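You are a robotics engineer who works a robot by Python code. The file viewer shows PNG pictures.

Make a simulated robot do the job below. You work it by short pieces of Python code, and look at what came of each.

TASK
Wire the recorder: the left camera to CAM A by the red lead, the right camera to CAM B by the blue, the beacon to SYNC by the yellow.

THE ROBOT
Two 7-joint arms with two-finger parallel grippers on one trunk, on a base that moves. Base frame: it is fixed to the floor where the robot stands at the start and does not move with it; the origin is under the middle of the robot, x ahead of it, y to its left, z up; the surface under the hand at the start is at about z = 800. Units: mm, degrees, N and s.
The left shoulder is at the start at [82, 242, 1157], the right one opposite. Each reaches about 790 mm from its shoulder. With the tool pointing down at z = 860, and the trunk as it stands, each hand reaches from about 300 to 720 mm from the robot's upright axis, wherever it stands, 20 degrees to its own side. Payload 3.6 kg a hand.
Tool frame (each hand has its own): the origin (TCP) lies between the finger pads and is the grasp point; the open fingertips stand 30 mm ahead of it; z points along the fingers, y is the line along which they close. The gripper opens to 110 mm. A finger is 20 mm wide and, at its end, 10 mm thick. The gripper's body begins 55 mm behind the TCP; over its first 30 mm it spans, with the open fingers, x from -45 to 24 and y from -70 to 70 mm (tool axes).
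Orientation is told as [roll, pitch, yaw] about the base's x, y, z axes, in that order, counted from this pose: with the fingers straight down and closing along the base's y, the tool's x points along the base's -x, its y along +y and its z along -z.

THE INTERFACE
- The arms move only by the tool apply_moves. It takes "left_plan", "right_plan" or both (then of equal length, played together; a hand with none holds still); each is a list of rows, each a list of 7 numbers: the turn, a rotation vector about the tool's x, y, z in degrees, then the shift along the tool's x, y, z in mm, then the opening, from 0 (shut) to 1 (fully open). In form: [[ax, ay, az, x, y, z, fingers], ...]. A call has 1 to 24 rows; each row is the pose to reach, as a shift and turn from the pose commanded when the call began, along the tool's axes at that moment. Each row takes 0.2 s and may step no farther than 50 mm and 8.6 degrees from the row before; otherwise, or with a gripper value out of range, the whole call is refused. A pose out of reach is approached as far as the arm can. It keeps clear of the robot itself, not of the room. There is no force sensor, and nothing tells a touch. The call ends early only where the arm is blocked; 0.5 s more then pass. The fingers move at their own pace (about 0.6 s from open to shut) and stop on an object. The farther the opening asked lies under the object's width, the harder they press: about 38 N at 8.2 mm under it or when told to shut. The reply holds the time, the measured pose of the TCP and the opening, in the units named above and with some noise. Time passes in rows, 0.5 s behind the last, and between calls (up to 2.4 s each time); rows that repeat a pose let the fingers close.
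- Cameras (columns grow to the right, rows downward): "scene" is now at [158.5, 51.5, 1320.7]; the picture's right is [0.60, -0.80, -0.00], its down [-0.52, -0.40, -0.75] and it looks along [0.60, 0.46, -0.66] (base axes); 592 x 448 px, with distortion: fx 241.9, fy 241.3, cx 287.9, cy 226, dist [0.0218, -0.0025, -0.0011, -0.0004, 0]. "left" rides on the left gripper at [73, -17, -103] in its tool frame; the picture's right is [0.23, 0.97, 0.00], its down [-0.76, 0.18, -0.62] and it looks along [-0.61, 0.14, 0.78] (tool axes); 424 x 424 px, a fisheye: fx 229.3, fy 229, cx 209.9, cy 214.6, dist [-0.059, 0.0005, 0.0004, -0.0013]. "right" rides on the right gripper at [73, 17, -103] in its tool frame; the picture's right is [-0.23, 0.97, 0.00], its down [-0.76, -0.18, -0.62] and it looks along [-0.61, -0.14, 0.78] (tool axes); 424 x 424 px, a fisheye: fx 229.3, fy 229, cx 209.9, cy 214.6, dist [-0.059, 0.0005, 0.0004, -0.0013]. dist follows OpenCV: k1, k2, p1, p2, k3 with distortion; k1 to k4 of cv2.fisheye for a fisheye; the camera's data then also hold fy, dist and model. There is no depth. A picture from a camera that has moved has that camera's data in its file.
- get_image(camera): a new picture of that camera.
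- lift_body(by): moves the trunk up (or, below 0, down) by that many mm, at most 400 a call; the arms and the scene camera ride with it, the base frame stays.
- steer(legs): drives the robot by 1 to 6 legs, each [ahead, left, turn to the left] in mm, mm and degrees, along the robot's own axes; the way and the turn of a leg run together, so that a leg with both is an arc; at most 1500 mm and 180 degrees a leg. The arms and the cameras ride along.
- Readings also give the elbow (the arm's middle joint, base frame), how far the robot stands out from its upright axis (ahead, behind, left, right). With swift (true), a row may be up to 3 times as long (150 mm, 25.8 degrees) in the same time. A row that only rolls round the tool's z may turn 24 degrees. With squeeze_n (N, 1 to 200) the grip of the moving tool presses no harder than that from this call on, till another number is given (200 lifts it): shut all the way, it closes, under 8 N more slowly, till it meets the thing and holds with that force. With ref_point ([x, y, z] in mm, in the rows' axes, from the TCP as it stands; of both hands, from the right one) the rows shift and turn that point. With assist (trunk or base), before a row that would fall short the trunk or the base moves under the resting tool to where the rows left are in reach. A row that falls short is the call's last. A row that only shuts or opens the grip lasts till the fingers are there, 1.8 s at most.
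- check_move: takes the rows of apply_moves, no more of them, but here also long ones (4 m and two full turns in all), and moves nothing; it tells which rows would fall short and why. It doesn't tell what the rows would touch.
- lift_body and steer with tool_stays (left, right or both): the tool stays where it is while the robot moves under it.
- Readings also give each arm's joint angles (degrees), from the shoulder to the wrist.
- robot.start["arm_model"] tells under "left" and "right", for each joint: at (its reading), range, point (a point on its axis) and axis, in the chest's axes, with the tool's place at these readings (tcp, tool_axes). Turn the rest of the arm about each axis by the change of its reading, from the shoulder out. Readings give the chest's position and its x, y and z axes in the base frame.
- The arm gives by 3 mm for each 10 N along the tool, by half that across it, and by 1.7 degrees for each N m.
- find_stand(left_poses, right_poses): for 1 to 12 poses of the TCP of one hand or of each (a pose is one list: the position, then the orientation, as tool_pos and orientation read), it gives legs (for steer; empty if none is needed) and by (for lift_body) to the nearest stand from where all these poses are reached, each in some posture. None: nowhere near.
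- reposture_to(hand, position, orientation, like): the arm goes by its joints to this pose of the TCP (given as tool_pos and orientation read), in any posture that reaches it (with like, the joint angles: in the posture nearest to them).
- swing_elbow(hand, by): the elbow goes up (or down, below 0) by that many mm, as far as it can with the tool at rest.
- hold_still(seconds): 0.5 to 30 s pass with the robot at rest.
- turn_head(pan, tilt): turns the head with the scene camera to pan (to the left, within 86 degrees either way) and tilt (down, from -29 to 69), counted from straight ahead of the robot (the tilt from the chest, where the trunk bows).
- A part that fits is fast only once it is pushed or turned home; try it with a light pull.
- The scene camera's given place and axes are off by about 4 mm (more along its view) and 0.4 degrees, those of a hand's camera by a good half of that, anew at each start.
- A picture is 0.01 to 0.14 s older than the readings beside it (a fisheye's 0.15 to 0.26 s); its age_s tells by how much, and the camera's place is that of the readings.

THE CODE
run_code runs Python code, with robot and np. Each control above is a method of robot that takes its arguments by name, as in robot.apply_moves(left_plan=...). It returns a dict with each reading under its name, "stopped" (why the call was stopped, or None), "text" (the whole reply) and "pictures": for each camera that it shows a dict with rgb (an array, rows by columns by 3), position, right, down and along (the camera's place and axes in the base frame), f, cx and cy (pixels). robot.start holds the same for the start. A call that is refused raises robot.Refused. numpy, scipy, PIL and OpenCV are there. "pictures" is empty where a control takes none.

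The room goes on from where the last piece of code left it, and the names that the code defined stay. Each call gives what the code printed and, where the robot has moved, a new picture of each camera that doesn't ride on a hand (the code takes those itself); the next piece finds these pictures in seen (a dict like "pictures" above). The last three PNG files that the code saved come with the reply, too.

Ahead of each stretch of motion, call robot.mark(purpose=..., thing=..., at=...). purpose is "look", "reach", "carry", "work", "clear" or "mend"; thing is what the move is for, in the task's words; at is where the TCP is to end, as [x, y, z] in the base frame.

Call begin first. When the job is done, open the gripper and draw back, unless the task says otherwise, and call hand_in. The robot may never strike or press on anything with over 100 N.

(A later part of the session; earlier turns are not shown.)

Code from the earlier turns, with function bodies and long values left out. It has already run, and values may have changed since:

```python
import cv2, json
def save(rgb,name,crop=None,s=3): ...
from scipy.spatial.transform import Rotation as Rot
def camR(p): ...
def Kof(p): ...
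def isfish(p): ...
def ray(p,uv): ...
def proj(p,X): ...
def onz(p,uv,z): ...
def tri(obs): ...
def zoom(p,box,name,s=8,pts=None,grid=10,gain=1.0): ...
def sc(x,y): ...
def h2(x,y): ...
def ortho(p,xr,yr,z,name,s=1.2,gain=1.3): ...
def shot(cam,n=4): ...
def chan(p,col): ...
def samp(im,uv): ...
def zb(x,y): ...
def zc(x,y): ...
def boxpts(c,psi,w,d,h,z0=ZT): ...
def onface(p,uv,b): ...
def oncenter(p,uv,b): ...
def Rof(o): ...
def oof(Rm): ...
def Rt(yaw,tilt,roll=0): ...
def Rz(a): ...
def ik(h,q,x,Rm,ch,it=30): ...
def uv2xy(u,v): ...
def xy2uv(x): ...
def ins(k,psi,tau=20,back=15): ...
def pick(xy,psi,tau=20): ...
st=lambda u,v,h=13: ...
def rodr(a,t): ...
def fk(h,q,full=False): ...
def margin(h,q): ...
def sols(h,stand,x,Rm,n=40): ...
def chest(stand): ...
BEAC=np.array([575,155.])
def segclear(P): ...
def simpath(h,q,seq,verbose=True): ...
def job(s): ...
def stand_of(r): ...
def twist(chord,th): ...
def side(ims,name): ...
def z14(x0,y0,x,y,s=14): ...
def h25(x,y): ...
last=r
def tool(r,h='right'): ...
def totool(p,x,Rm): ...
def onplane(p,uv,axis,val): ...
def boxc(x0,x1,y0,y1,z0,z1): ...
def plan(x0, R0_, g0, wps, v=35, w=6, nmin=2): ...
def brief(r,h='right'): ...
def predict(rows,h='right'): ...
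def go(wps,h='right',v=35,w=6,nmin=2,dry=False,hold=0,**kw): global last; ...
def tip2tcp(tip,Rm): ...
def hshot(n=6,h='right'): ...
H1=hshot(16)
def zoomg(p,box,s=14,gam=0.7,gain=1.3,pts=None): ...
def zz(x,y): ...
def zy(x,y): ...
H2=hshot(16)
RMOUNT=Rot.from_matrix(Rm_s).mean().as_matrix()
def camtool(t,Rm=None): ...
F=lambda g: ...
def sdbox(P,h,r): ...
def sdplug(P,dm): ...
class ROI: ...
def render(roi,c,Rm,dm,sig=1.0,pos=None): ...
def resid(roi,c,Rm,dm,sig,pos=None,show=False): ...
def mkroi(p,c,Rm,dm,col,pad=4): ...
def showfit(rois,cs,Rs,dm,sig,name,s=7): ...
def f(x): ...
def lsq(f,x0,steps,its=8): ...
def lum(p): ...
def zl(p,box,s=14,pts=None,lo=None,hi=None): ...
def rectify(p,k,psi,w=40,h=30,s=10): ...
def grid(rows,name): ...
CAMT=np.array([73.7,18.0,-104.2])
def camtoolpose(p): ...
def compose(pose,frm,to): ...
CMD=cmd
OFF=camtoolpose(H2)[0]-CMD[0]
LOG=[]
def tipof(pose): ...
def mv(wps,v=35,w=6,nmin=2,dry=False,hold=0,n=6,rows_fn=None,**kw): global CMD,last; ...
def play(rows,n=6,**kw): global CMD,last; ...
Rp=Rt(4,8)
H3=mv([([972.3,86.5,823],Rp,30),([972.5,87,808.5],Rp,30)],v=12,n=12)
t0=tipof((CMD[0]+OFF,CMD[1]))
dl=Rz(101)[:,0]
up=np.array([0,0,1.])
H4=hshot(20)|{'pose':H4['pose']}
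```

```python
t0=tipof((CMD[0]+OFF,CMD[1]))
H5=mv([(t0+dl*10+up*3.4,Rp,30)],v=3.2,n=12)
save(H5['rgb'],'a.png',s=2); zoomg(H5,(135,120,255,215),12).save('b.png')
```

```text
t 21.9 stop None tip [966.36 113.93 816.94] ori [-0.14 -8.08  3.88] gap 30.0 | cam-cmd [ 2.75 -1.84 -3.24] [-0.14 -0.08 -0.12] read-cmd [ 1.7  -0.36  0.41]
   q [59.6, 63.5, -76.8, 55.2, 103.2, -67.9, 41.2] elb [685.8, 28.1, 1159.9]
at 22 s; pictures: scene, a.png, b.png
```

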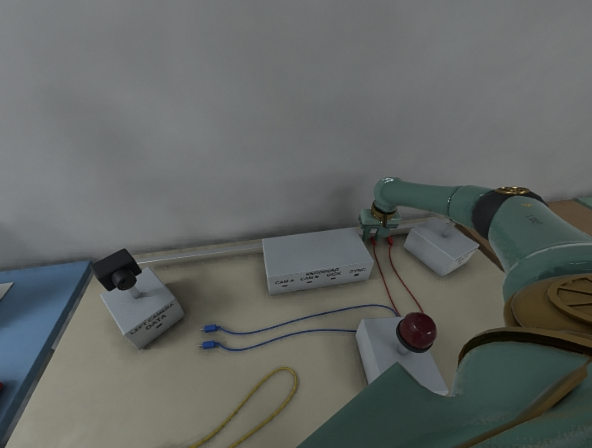

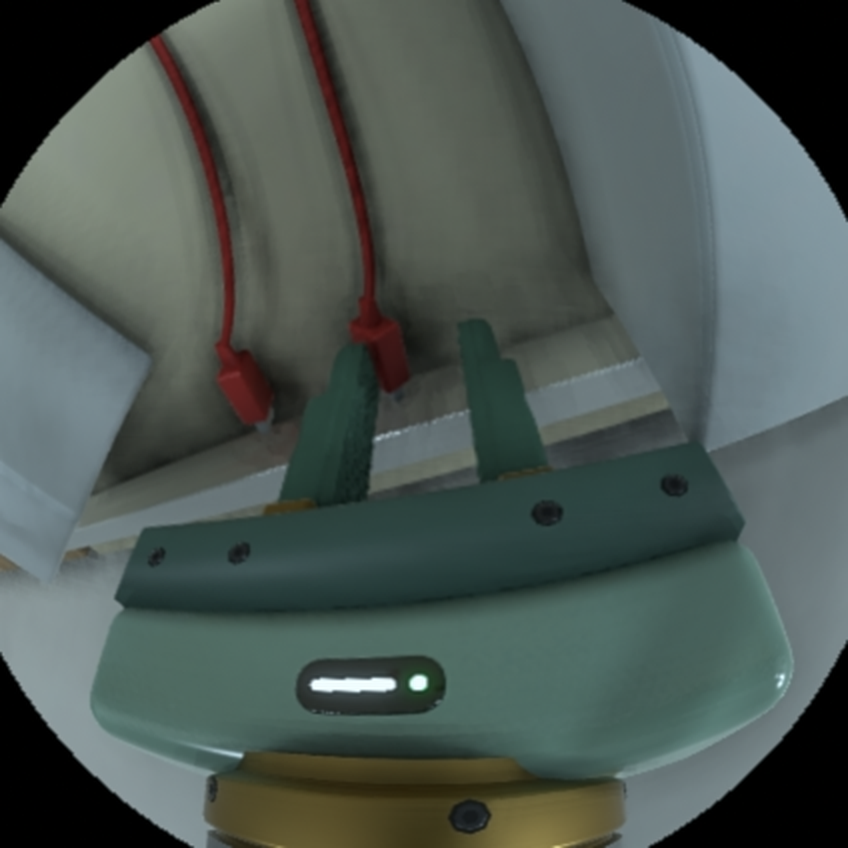

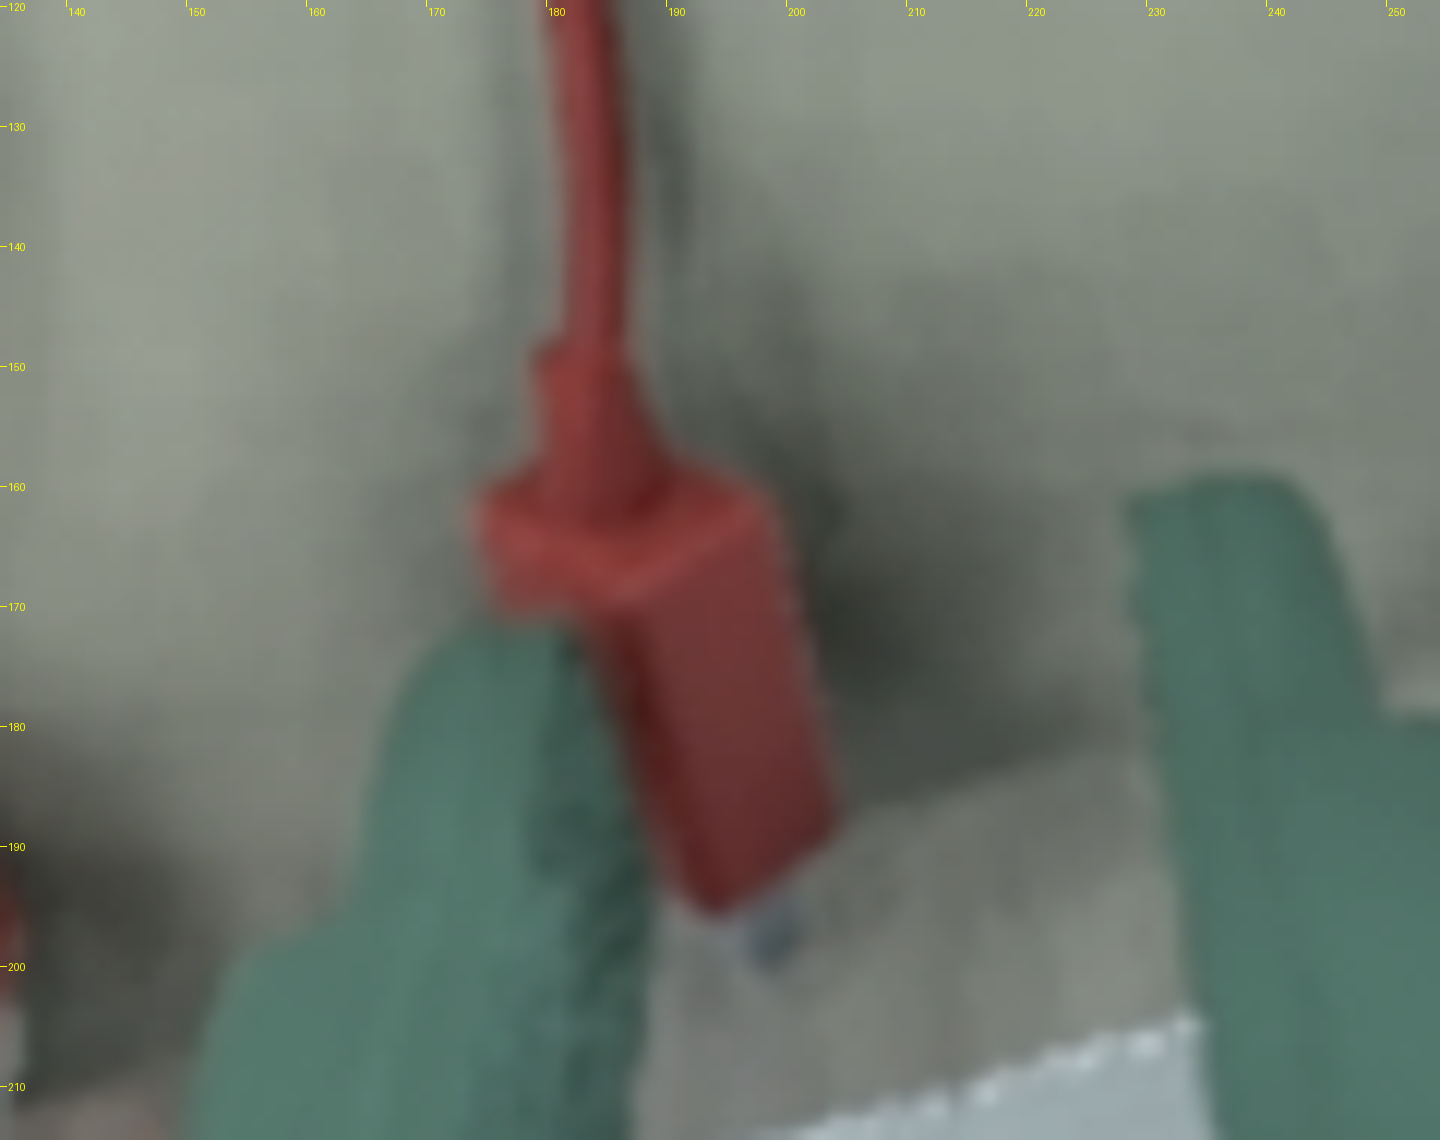

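```python
def asif(p,pose):
    q=dict(p); Rc=pose[1]@RMOUNT; q['position']=pose[0]+pose[1]@CAMT; q['right'],q['down'],q['along']=Rc.T; return q
OFF=np.mean([p['pose'][0]-p['cmd'][0] for p in LOG]+[np.array([3.55,-.41,-1.99]),np.array([3.41,-.38,-2.78])],0); print(OFF)
def cl(p): return asif(p,(p['cmd'][0]+OFF,p['pose'][1]))
H3,H4_,H5=LOG[-3:]; 
for p in LOG: print(tipof((p['cmd'][0]+OFF,p['cmd'][1])))
h5=cl(H5)
for xx in(958,960,962):
    P=np.array([onplane(h5,a,0,xx) for a in[(173.5,161),(186,170.2),(199,161.2)]]); d=np.diff(P,axis=0)
    print(xx,P.round(1).tolist(),np.linalg.norm(d,axis=1),np.degrees(np.arctan2(d[:,2],d[:,1])))
print(tri([(cl(H3),h2(189,347)),(cl(H4_),h2(164,356)),(cl(H5),h2(152,357))]))
side([zl(H3,(80,160,110,190),14),zl(H4,(68,165,98,195),14),zl(H5,(62,165,92,195),14)],'a.png')
side([zl(H3,(125,160,160,200),13),zl(H4,(108,165,143,205),13),zl(H5,(100,165,135,205),13)],'b.png')
```

```text
[ 3.18 -0.91 -2.22]
[972.27  86.47 809.06]
[968.65 105.12 814.56]
[966.74 114.93 817.96]
958 [[958.0, 91.2, 802.6], [958.0, 101.2, 817.0], [958.0, 109.8, 808.6]] [17.55 12.06] [ 55.18 -44.28]
960 [[960.0, 90.3, 799.3], [960.0, 100.6, 814.1], [960.0, 109.4, 805.5]] [17.96 12.35] [ 55.18 -44.28]
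962 [[962.0, 89.5, 796.1], [962.0, 99.9, 811.2], [962.0, 109.0, 802.3]] [18.38 12.64] [ 55.18 -44.28]
(array([957.3 ,  -1.83, 795.93]), [array([ 0.1, -0. ]), array([-0.2, -0.5]), array([0.1, 0.5])])
at 22 s; pictures: a.png, b.png
```

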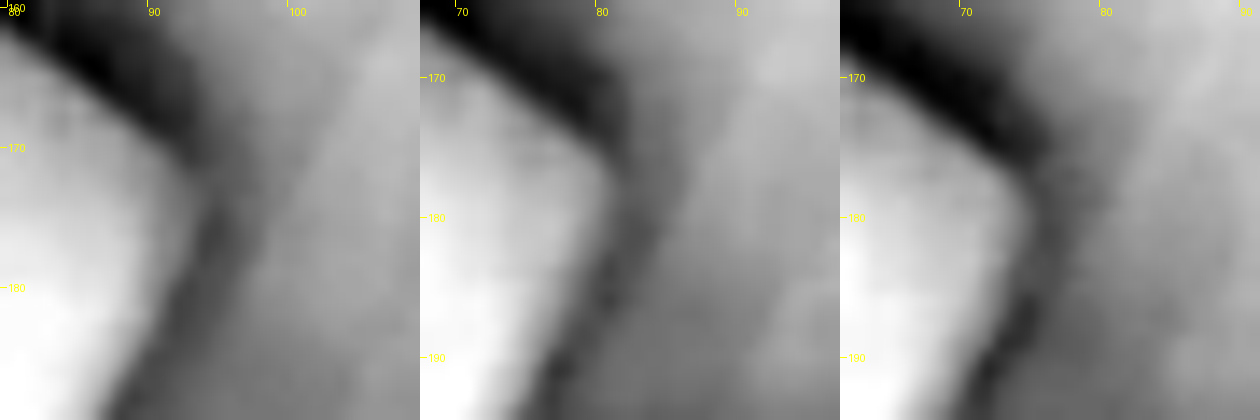

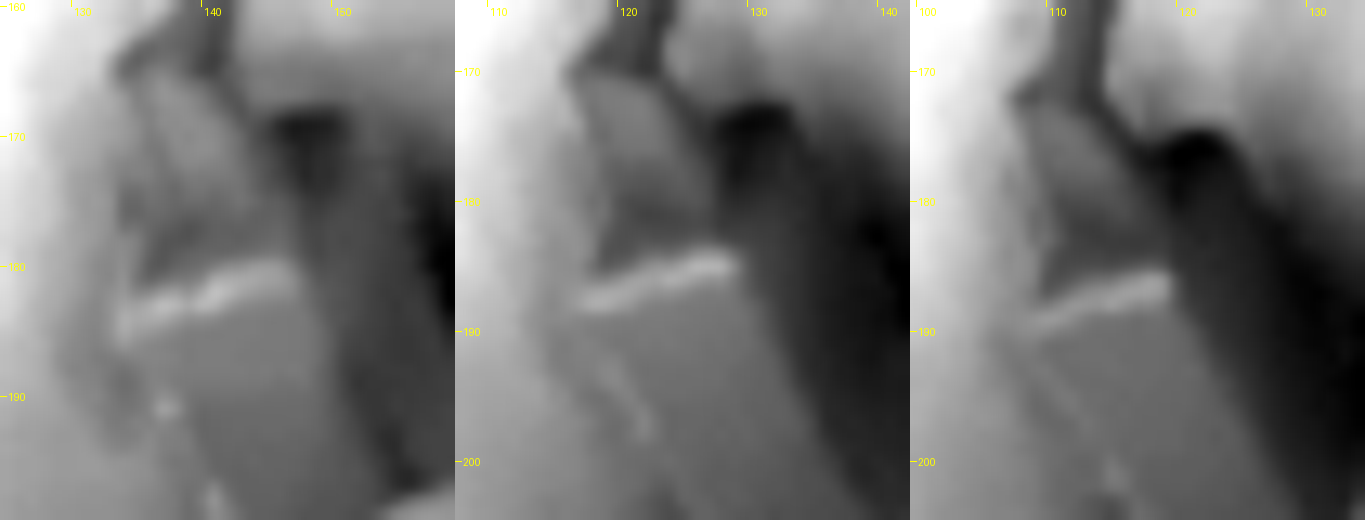

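```python
t0=tipof((CMD[0]+OFF,CMD[1]))
H6=mv([(t0+dl*6-up*0.6,Rp,30),(t0+dl*13-up*3.6,Rp,30)],v=3.5,n=12)
save(H6['rgb'],'a.png',s=2); zoomg(H6,(135,120,255,215),12).save('b.png')
```

```text
t 23.2 stop None tip [964.52 128.22 815.4 ] ori [-0.11 -8.06  3.9 ] gap 30.0 | cam-cmd [ 3.4  -0.32 -1.18] [-0.11 -0.06 -0.1 ] read-cmd [ 0.78 -0.92 -0.09]
   q [59.7, 62.5, -77.0, 56.1, 102.0, -67.9, 43.5] elb [685.8, 32.9, 1155.0]
at 23 s; pictures: scene, a.png, b.png
```

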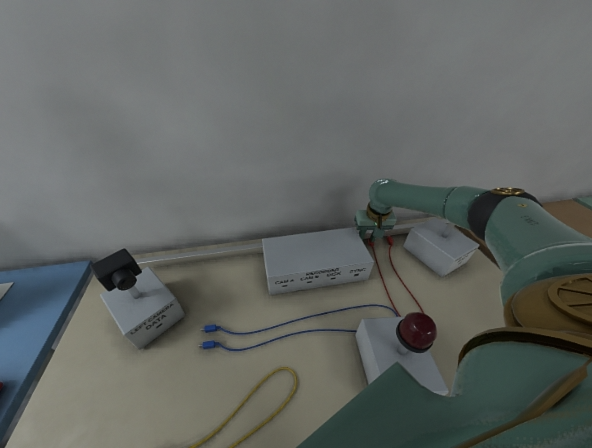

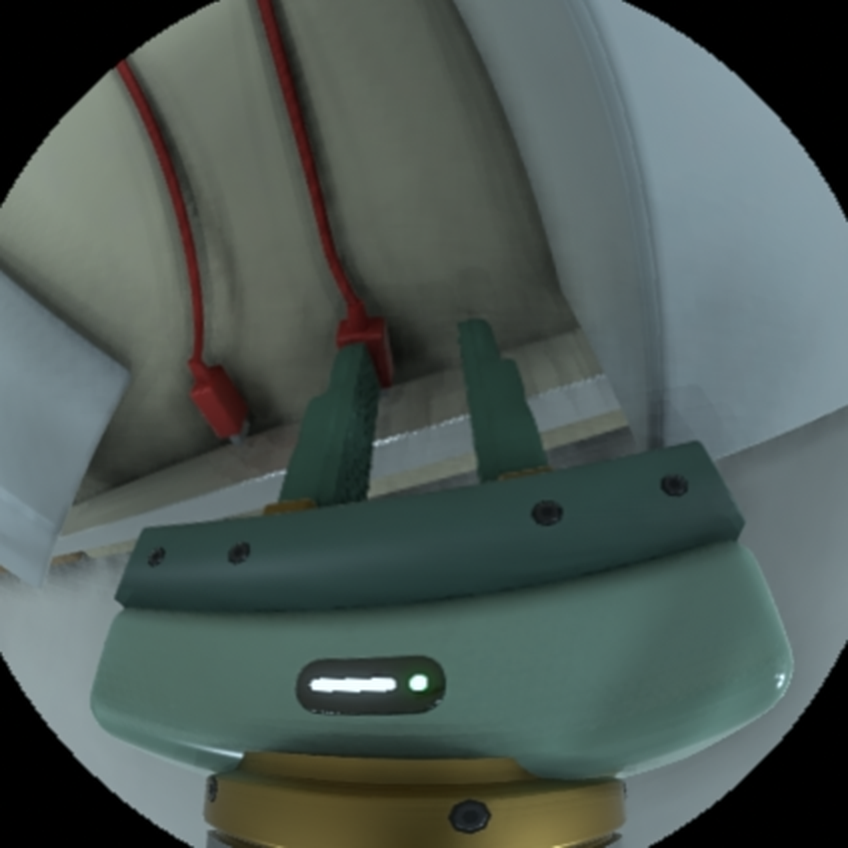

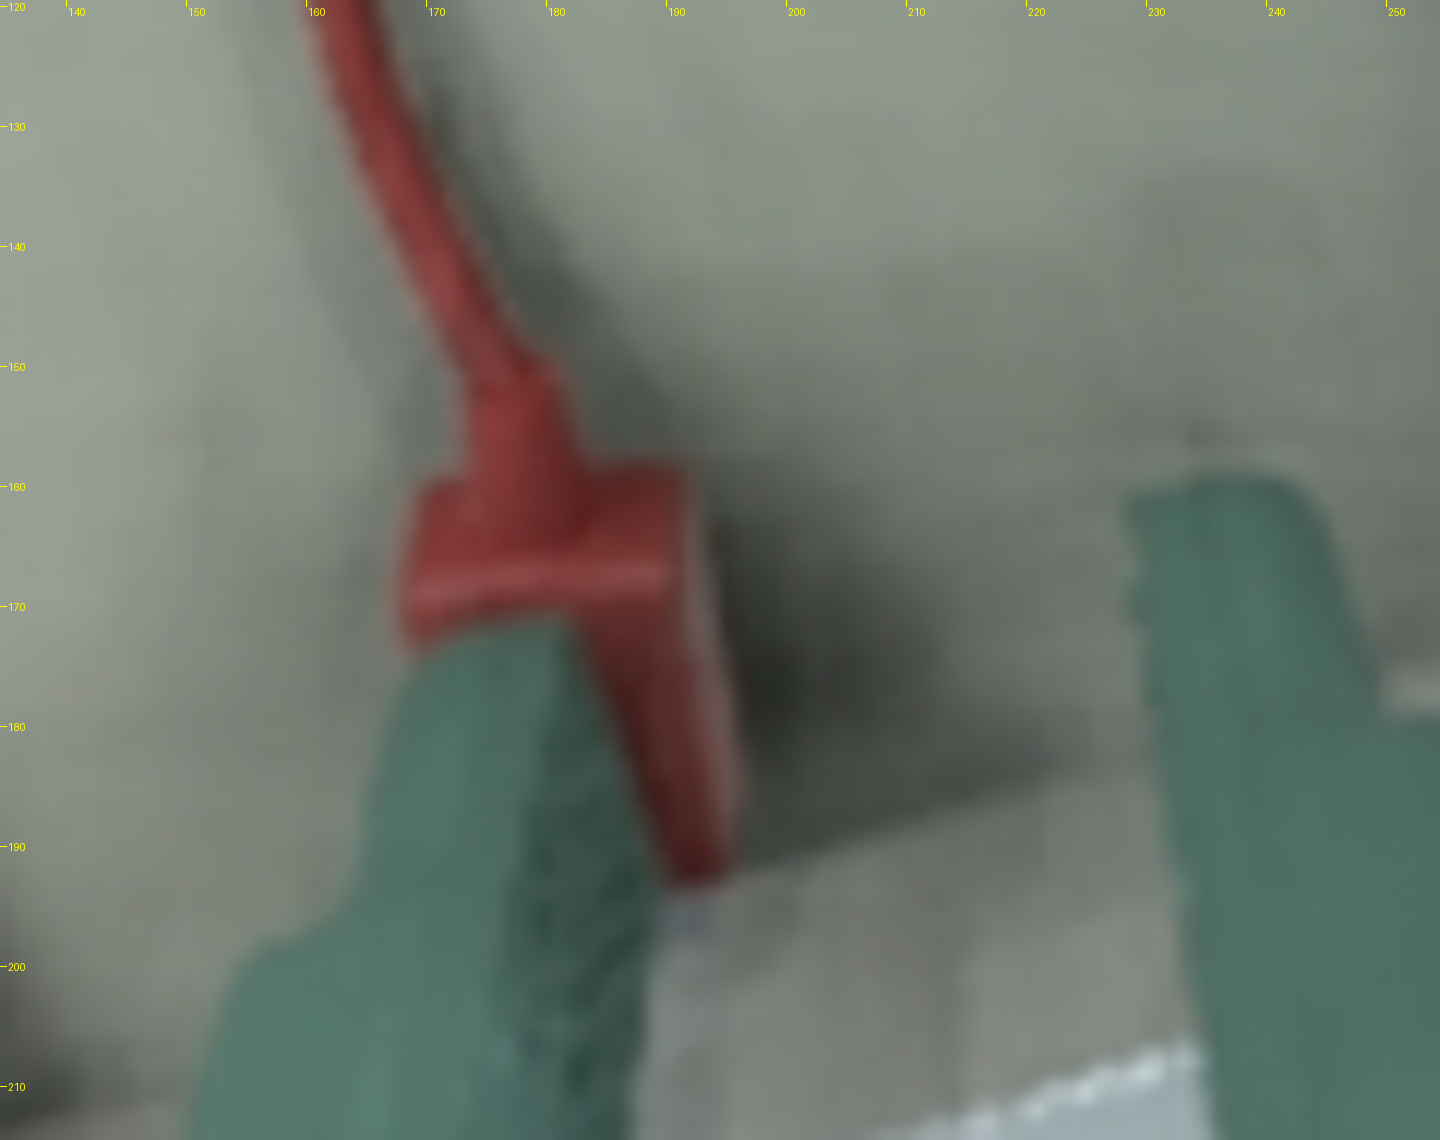

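```python
h6=cl(H6)
for z in(808,809,810):
    print(z,[onz(h6,a,z).round(1) for a in[(167.3,168.6),(191,166.3),(195,193)]],onz(h6,(191.5,158),z-11.7).round(1))
robot.mark(purpose="reach",thing="red lead's first plug",at=[962,109,833])
t0=tipof((CMD[0]+OFF,CMD[1]))
H7=mv([(np.array([966.0,118,815.5]),Rp,30),(np.array([966.8,109,813.5]),Rp,30)],v=9,n=12)
save(H7['rgb'],'a.png',s=2); side([zoomg(H7,(170,135,240,215),10),zl(H7,(170,135,240,215),10,hi=120)],'b.png')
```

```text
808 [array([955.2, 100.5, 808. ]), array([956.7, 116.9, 808. ]), array([980.9, 114.7, 808. ])] [957.3 116.7 796.3]
809 [array([954.6, 100.8, 809. ]), array([956., 117., 809.]), array([980. , 114.9, 809. ])] [956.7 116.8 797.3]
810 [array([953.9, 101.1, 810. ]), array([955.3, 117.2, 810. ]), array([979.2, 115.1, 810. ])] [956.1 117.  798.3]
t 24.3 stop None tip [966.28 109.45 813.73] ori [-0.05 -8.16  3.77] gap 30.0 | cam-cmd [ 2.58 -0.42 -2.  ] [-0.05 -0.16 -0.23] read-cmd [-0.16 -1.72 -0.23]
   q [58.6, 63.4, -76.1, 54.1, 103.4, -67.3, 39.8] elb [680.8, 30.6, 1156.5]
at 24 s; pictures: scene, a.png, b.png
```

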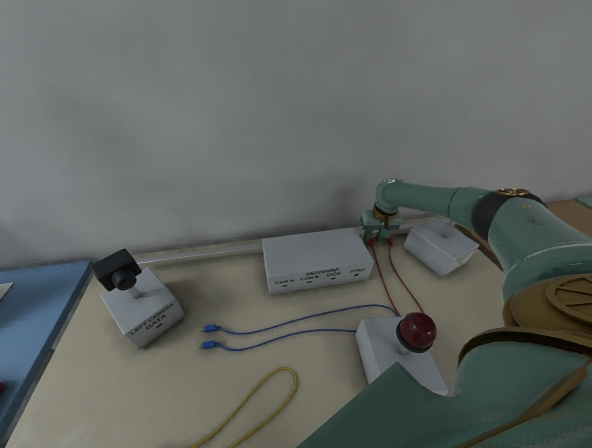

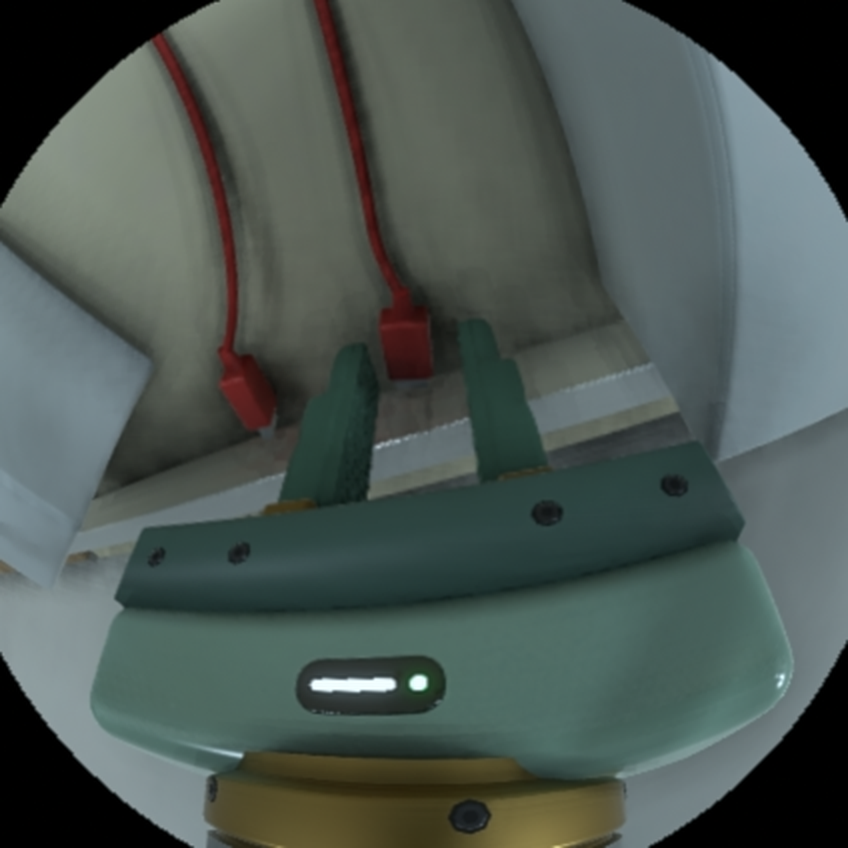

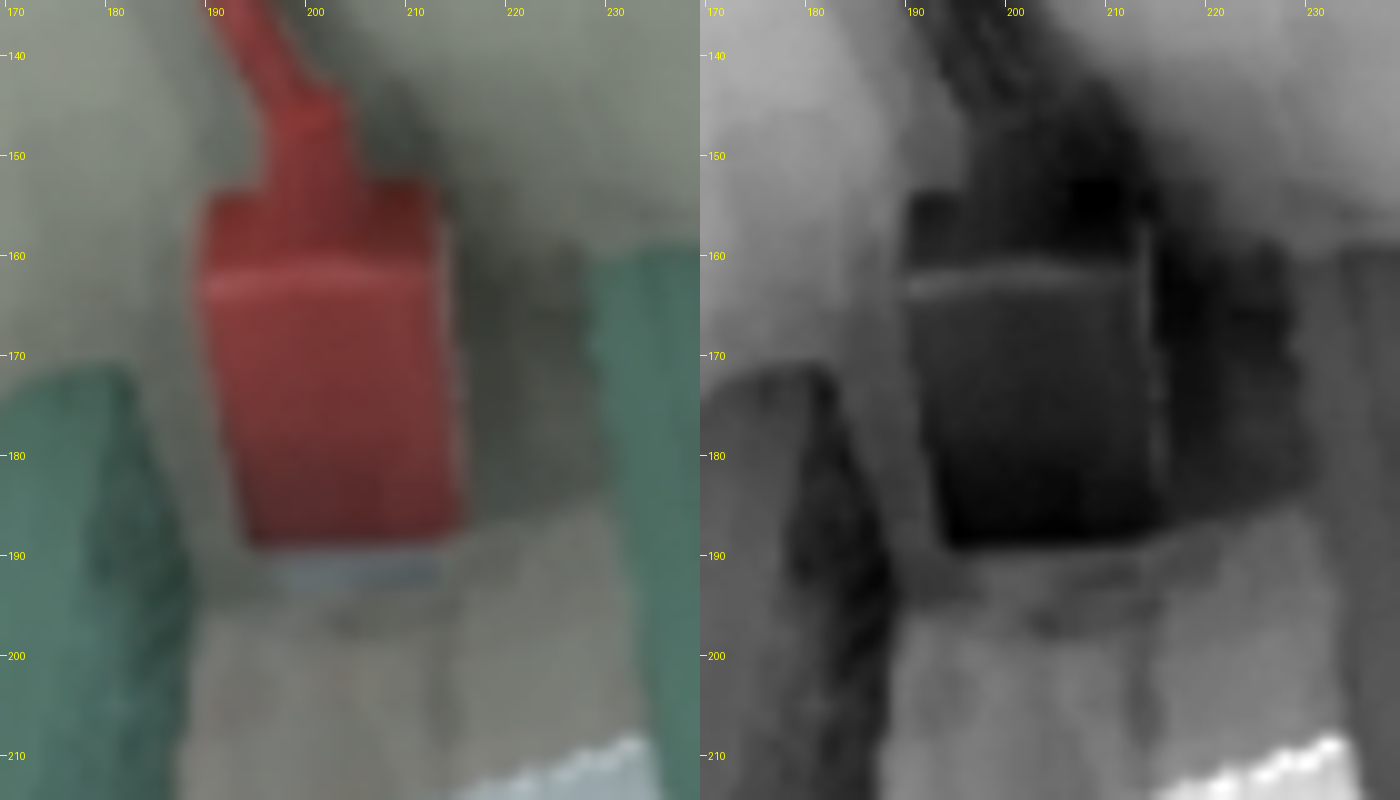

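```python
h7=cl(H7)
def plugtop(p,cs,z):
    P=np.array([onz(p,a,z) for a in cs]); c=P.mean(0); ax=(P[2]+P[3]-P[0]-P[1])/2
    print('z',z,'centre',c,'heading',round(np.degrees(np.arctan2(ax[1],ax[0])),1),'len',round(np.linalg.norm(ax),1),'w',np.linalg.norm(P[0]-P[1]).round(1),np.linalg.norm(P[2]-P[3]).round(1),'front',(P[2]+P[3])/2)
    return c,np.degrees(np.arctan2(ax[1],ax[0])),(P[2]+P[3])/2
cs7=[(189,162.6),(213.6,160.9),(215.8,188.6),(193.6,189.7)]
for z in(807.5,809,810.5): plugtop(h7,cs7,z)
print(tri([(h6,(167.3,168.6)),(h7,(189,162.8))]),tri([(h6,(195,193.6)),(h7,(215.5,188.6))]))
print('blade',[onz(h7,a,805.3).round(1) for a in[(197.3,194.5),(213.5,193.3)]])
Rp=Rt(-1,8)
G1=mv([(np.array([966.5,107.5,806]),Rp,28),(np.array([966.3,107.5,800]),Rp,27)],v=6,n=12)
side([zoomg(G1,(170,145,240,225),10),zl(G1,(170,145,240,225),10,hi=120)],'b.png')
```

```text
z 807.5 centre [968.71 104.8  807.5 ] heading -4.6 len 24.3 w 16.4 16.3 front [980.81 103.82 807.5 ]
z 809 centre [967.61 104.99 809.  ] heading -4.6 len 24.0 w 16.3 16.1 front [979.56 104.02 809.  ]
z 810.5 centre [966.5  105.18 810.5 ] heading -4.6 len 23.7 w 16.1 15.9 front [978.31 104.22 810.5 ]
(array([970.2 ,  93.48, 785.04]), [array([0. , 0.1]), array([-0. , -0.1])]) (array([1001.62,  109.99,  784.13]), [array([-0. , -0.2]), array([0. , 0.2])])
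blade [array([986.8,  97.1, 805.3]), array([988. , 109.4, 805.3])]
t 25.4 stop None tip [964.59 106.74 799.79] ori [-0.14 -7.99 -1.03] gap 26.9 | cam-cmd [ 1.47 -1.6  -2.43] [-0.14  0.01 -0.03] read-cmd [ 0.85 -0.29  1.07]
   q [57.7, 61.6, -76.4, 51.3, 102.9, -66.0, 43.4] elb [685.0, 35.6, 1147.5]
at 25 s; pictures: scene, b.png
```

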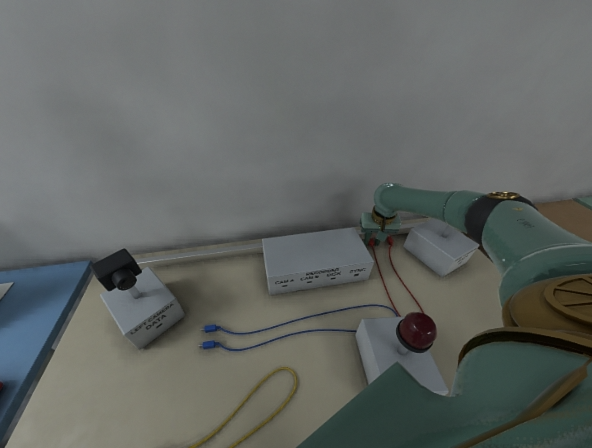

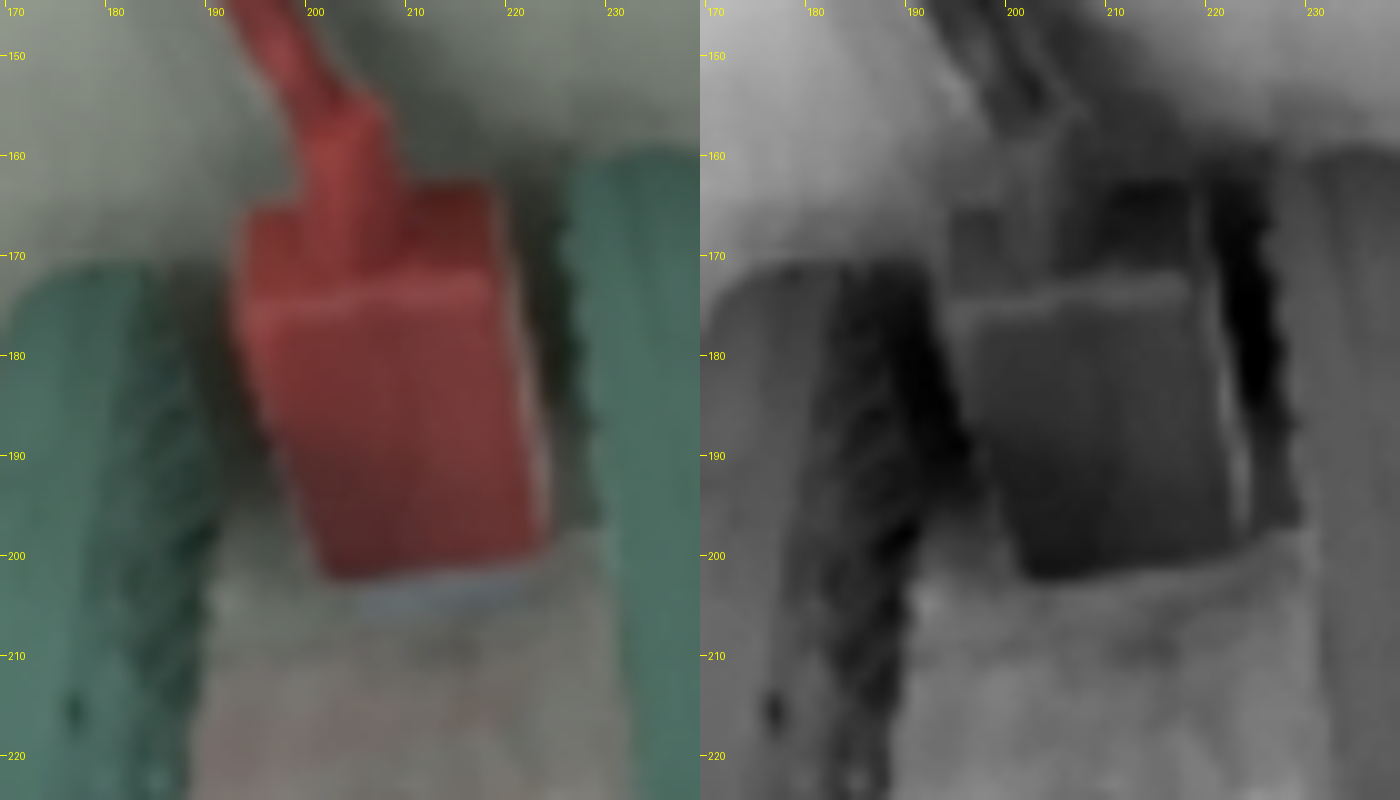

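```python
G1b=hshot(12); print(G1['age_s'],G1b['age_s'],G1['position'],G1b['position'])
def shift(a,b,box):
    x0,y0,x1,y1=box; A=lum(a)[y0:y1,x0:x1].astype(np.float32);B=lum(b)[y0:y1,x0:x1].astype(np.float32)
    M=np.eye(2,3,dtype=np.float32); cc,M=cv2.findTransformECC(A,B,M,cv2.MOTION_TRANSLATION,(3,100,1e-6),None,1); return M[:,2],cc
print(shift(G1,G1b,(192,150,224,210)),shift(G1,G1b,(100,170,150,230)))
print([round(robot.get_image(camera='right')['pictures']['right']['age_s'],3) for i in range(6)])
print(shift(H4_,H4,(110,165,148,215)))
g1=cl(G1b)
csg=[(192.8,175.3),(218.6,172.5),(224.2,200),(201.6,202.8)]
for z in(807.5,809,810.5): plugtop(g1,csg,z)
```

```text
0.227 0.227 [873.3 126.7 922.4] [873.3 126.7 922.4]
(array([-0.01, -0.01], dtype=float32), 0.9993681923176359) (array([-0.01,  0.  ], dtype=float32), 0.9998480409361962)
[0.227, 0.227, 0.227, 0.227, 0.227, 0.227]
(array([ 0.  , -0.01], dtype=float32), 0.999709258603939)
Traceback (most recent call last):
  File "code36", line 9, in <module>
    g1=cl(G1b)
  File "code32", line 5, in cl
    def cl(p): return asif(p,(p['cmd'][0]+OFF,p['pose'][1]))
                              ~^^^^^^^
KeyError: 'cmd'
at 25 s; pictures: none, as the robot has not moved
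```

```python
g1=cl(G1)
csg=[(192.8,175.3),(218.6,172.5),(224.2,200),(201.6,202.8)]
for z in(807.5,809,810.5): plugtop(g1,csg,z)
G2=play([[0,0,0,0,-1.5,0,0.1],[0,0,0,0,-2,0,0.0],[0,0,0,0,-2,0,0.0]],n=16)
save(G2['rgb'],'a.png',s=2);side([zoomg(G2,(170,145,240,225),10),zl(G2,(170,145,240,225),10,hi=120)],'b.png')
```

```text
z 807.5 centre [968.84 107.07 807.5 ] heading -2.8 len 24.1 w 16.1 15.7 front [980.86 106.48 807.5 ]
z 809 centre [967.62 107.34 809.  ] heading -2.8 len 23.8 w 15.9 15.5 front [979.48 106.75 809.  ]
z 810.5 centre [966.39 107.6  810.5 ] heading -2.8 len 23.4 w 15.7 15.3 front [978.1  107.02 810.5 ]
t 26.0 stop None tip [965.6  105.7  800.91] ori [-0.06 -7.96 -1.1 ] gap 16.0 | cam-cmd [ 2.53 -0.68 -1.3 ] [-0.06  0.04 -0.1 ] read-cmd [ 0.49 -1.39 -0.53]
   q [57.6, 61.7, -76.3, 51.4, 103.0, -65.9, 43.2] elb [685.0, 35.6, 1147.5]
at 26 s; pictures: scene, a.png, b.png
```

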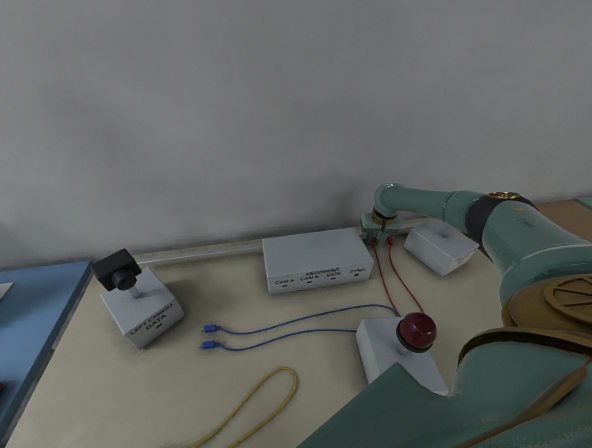

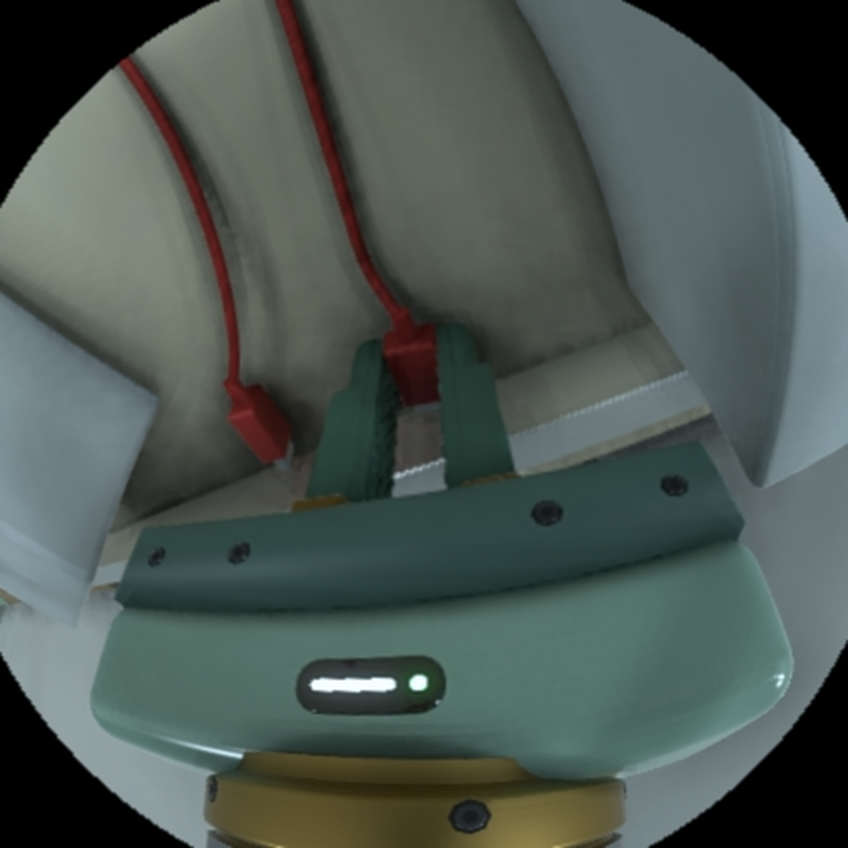

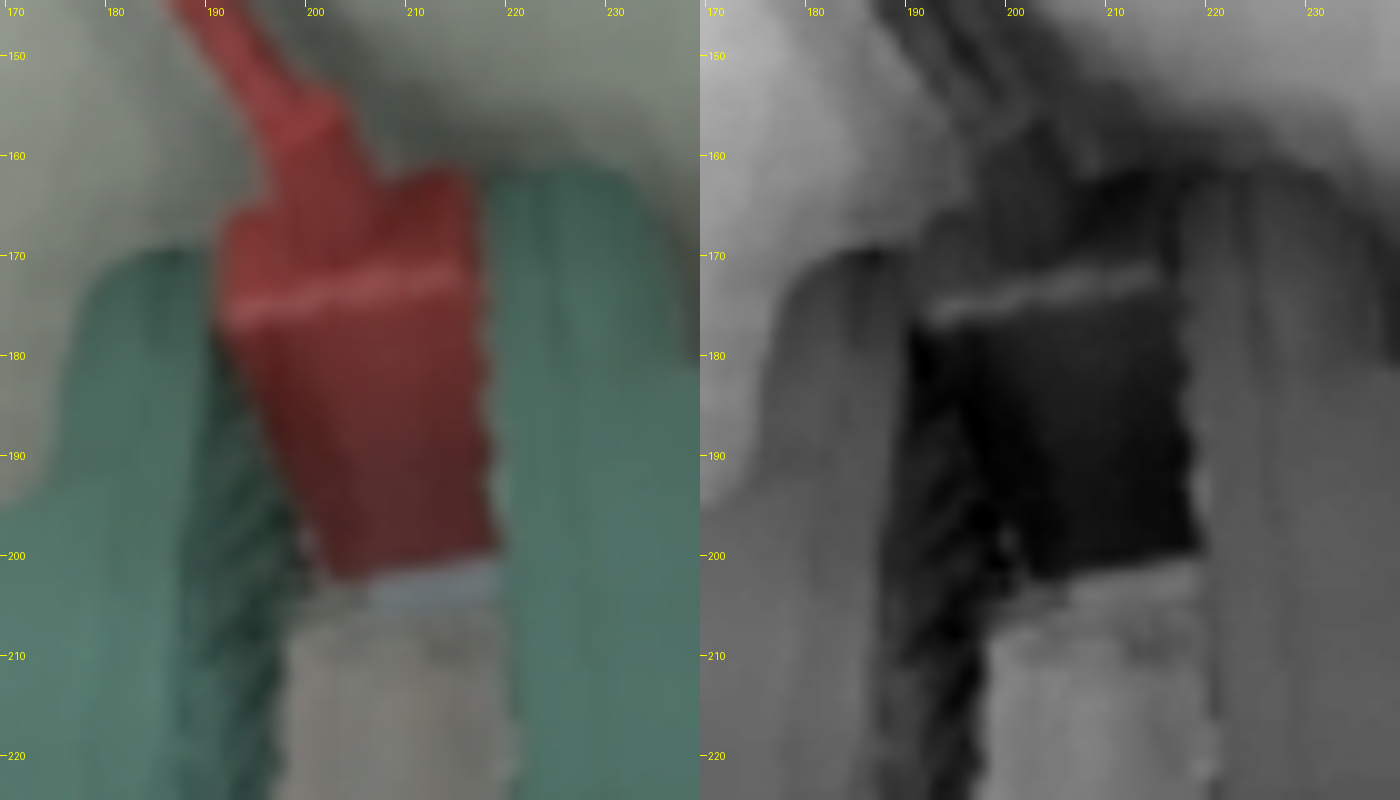

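```python
def predict(rows,h='right'):
    x0,R0_=CMD; ch=(np.array(last['chest position']),np.array(last['chest axes']).T); q=np.array(last[h+'_joint angles']); cl_=[];ms=[];cc=[]
    for row in rows:
        x=x0+R0_@row[3:6]; Rm=R0_@Rot.from_rotvec(row[:3],degrees=True).as_matrix()
        q,e,a,P=ik(h,q,x,Rm,ch,5); cl_.append(segclear(P)); ms.append(margin(h,q))
        c=x+Rm@np.array([85,20,-118.]); cc.append(np.linalg.norm(c-np.r_[BEAC,np.clip(c[2],900,985)])-36-32)
    print('pred q',q.round(0),'err',round(e,1),'min margin',round(min(ms)),'arm clr',round(min(cl_)),'cam clr',round(min(cc)),'elbow',P[3].round(0))
nA=Rz(13)[:,0]; RA=Rt(13,8); A0=np.array([757,400,830.])
W=[([958,105,835],Rp,0),([870,120,895],Rt(2,8),0),([775,215,905],Rt(7,8),0),([712,340,875],Rt(12,8),0),(A0-nA*68+up*17,RA,0)]
mv(W,v=32,hold=2,dry=True)
```

```text
21 rows
pred q [ 61.  49. -84. 116.  82. -98. 121.] err 0.0 min margin 20 arm clr 80 cam clr 59 elbow [ 695.   97. 1124.]
every row is in reach
at 26 s; pictures: scene
```

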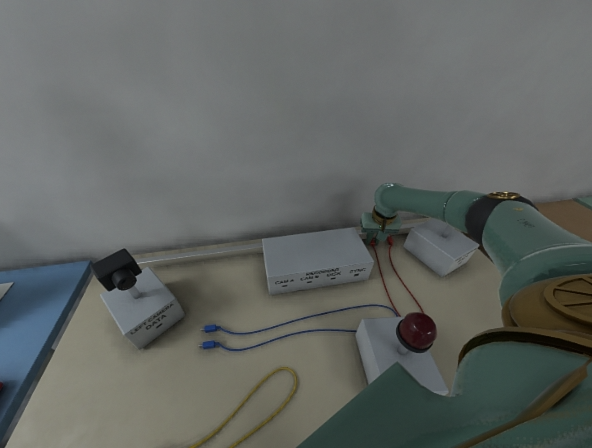

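```python
robot.mark(purpose="carry",thing="red lead's first plug to CAM A",at=[735,395,860])
A1=mv(W,v=32,hold=2,n=16)
save(A1['rgb'],'a.png',s=2.5);side([zoomg(A1,(170,130,250,225),9),zl(A1,(170,130,250,225),9)],'b.png')
save(shot('scene',4)['rgb'],'c.png',(80,150,520,448),3)
```

```text
t 30.3 stop None tip [689.84 383.47 844.82] ori [ 0.09 -7.86 12.98] gap 15.9 | cam-cmd [ 2.35 -2.17 -4.39] [ 0.09  0.14 -0.02] read-cmd [-0.3  -2.08 -1.73]
   q [62.3, 50.0, -86.2, 117.3, 82.3, -96.9, 121.3] elb [697.5, 94.8, 1127.0]
at 30 s; pictures: scene, a.png, b.png, c.png
```

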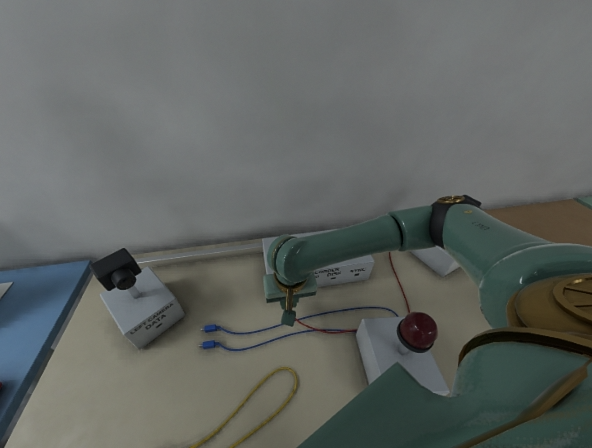

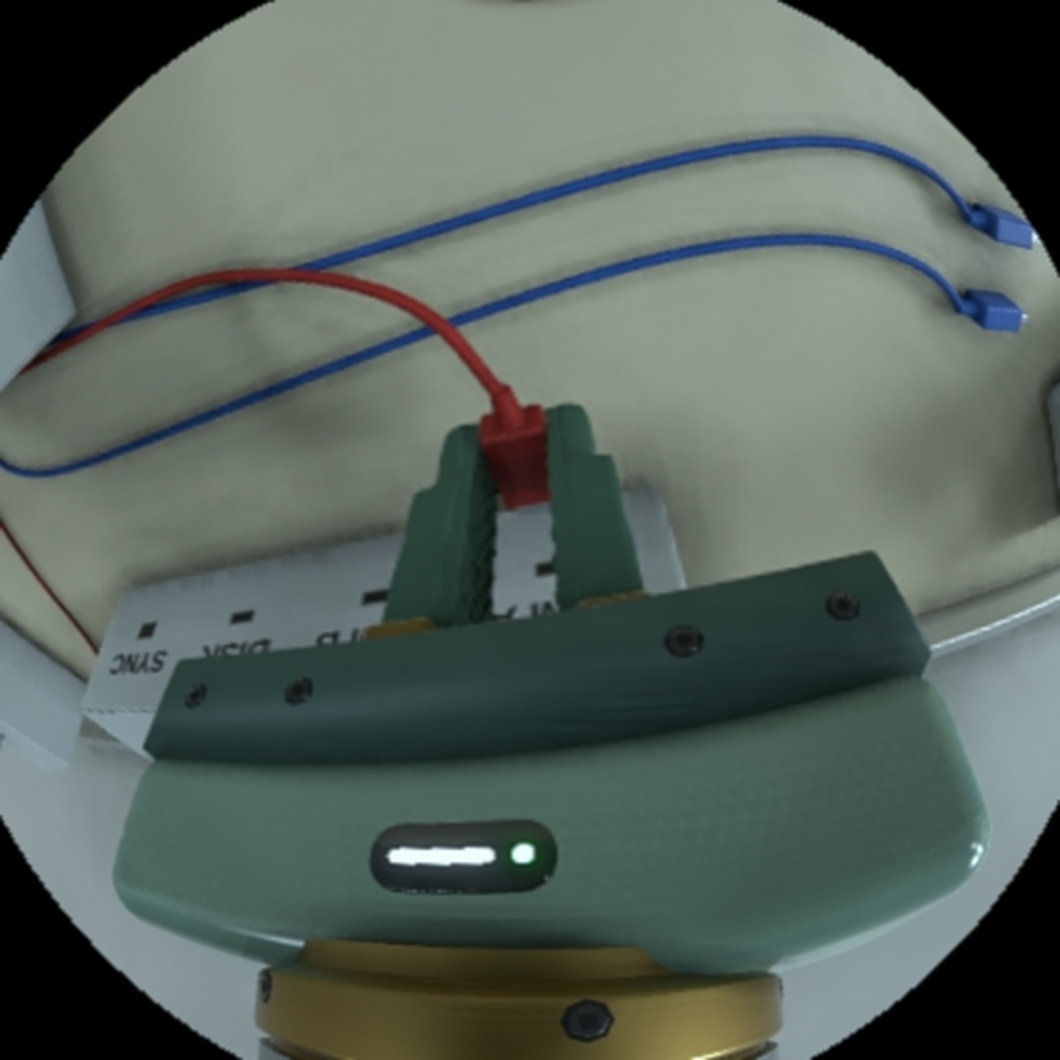

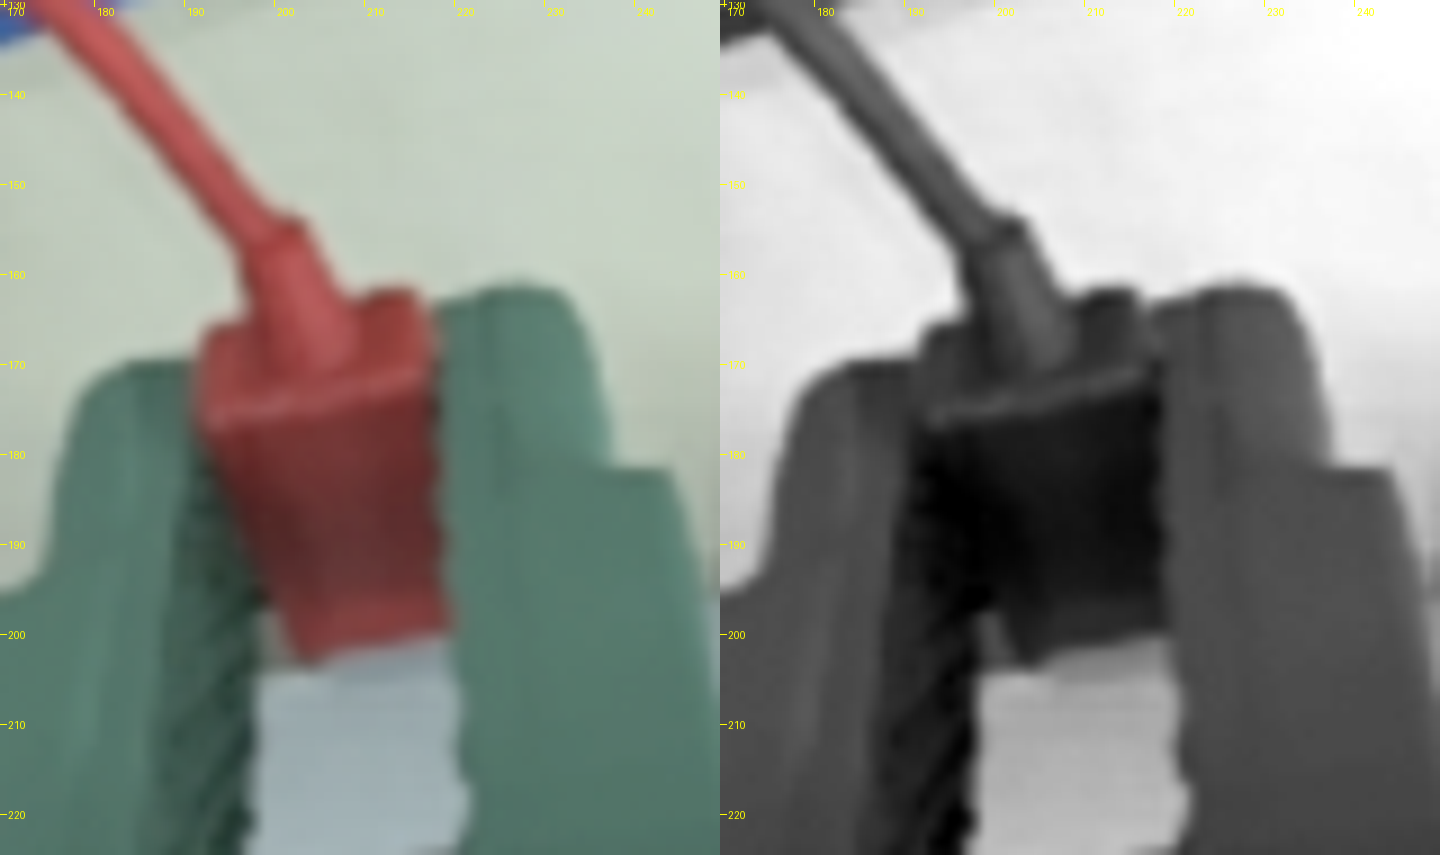

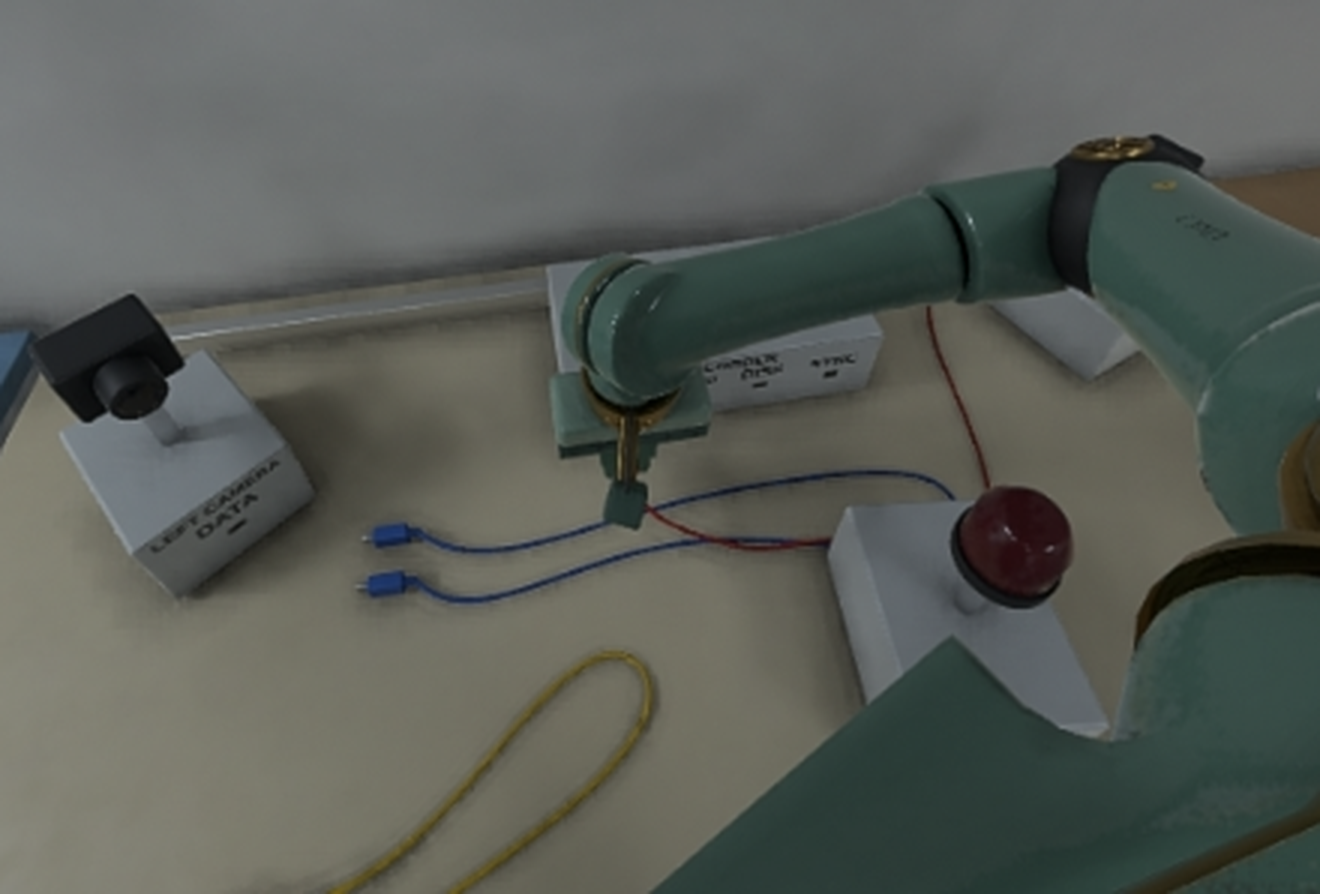

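```python
zoomg(A1,(25,200,165,300),11,gam=1,gain=1.4).save('a.png')
side([zl(A1,(195,185,280,255),12),zl(A1,(135,225,165,250),16)],'b.png')
```

```text
at 30 s; pictures: a.png, b.png
```

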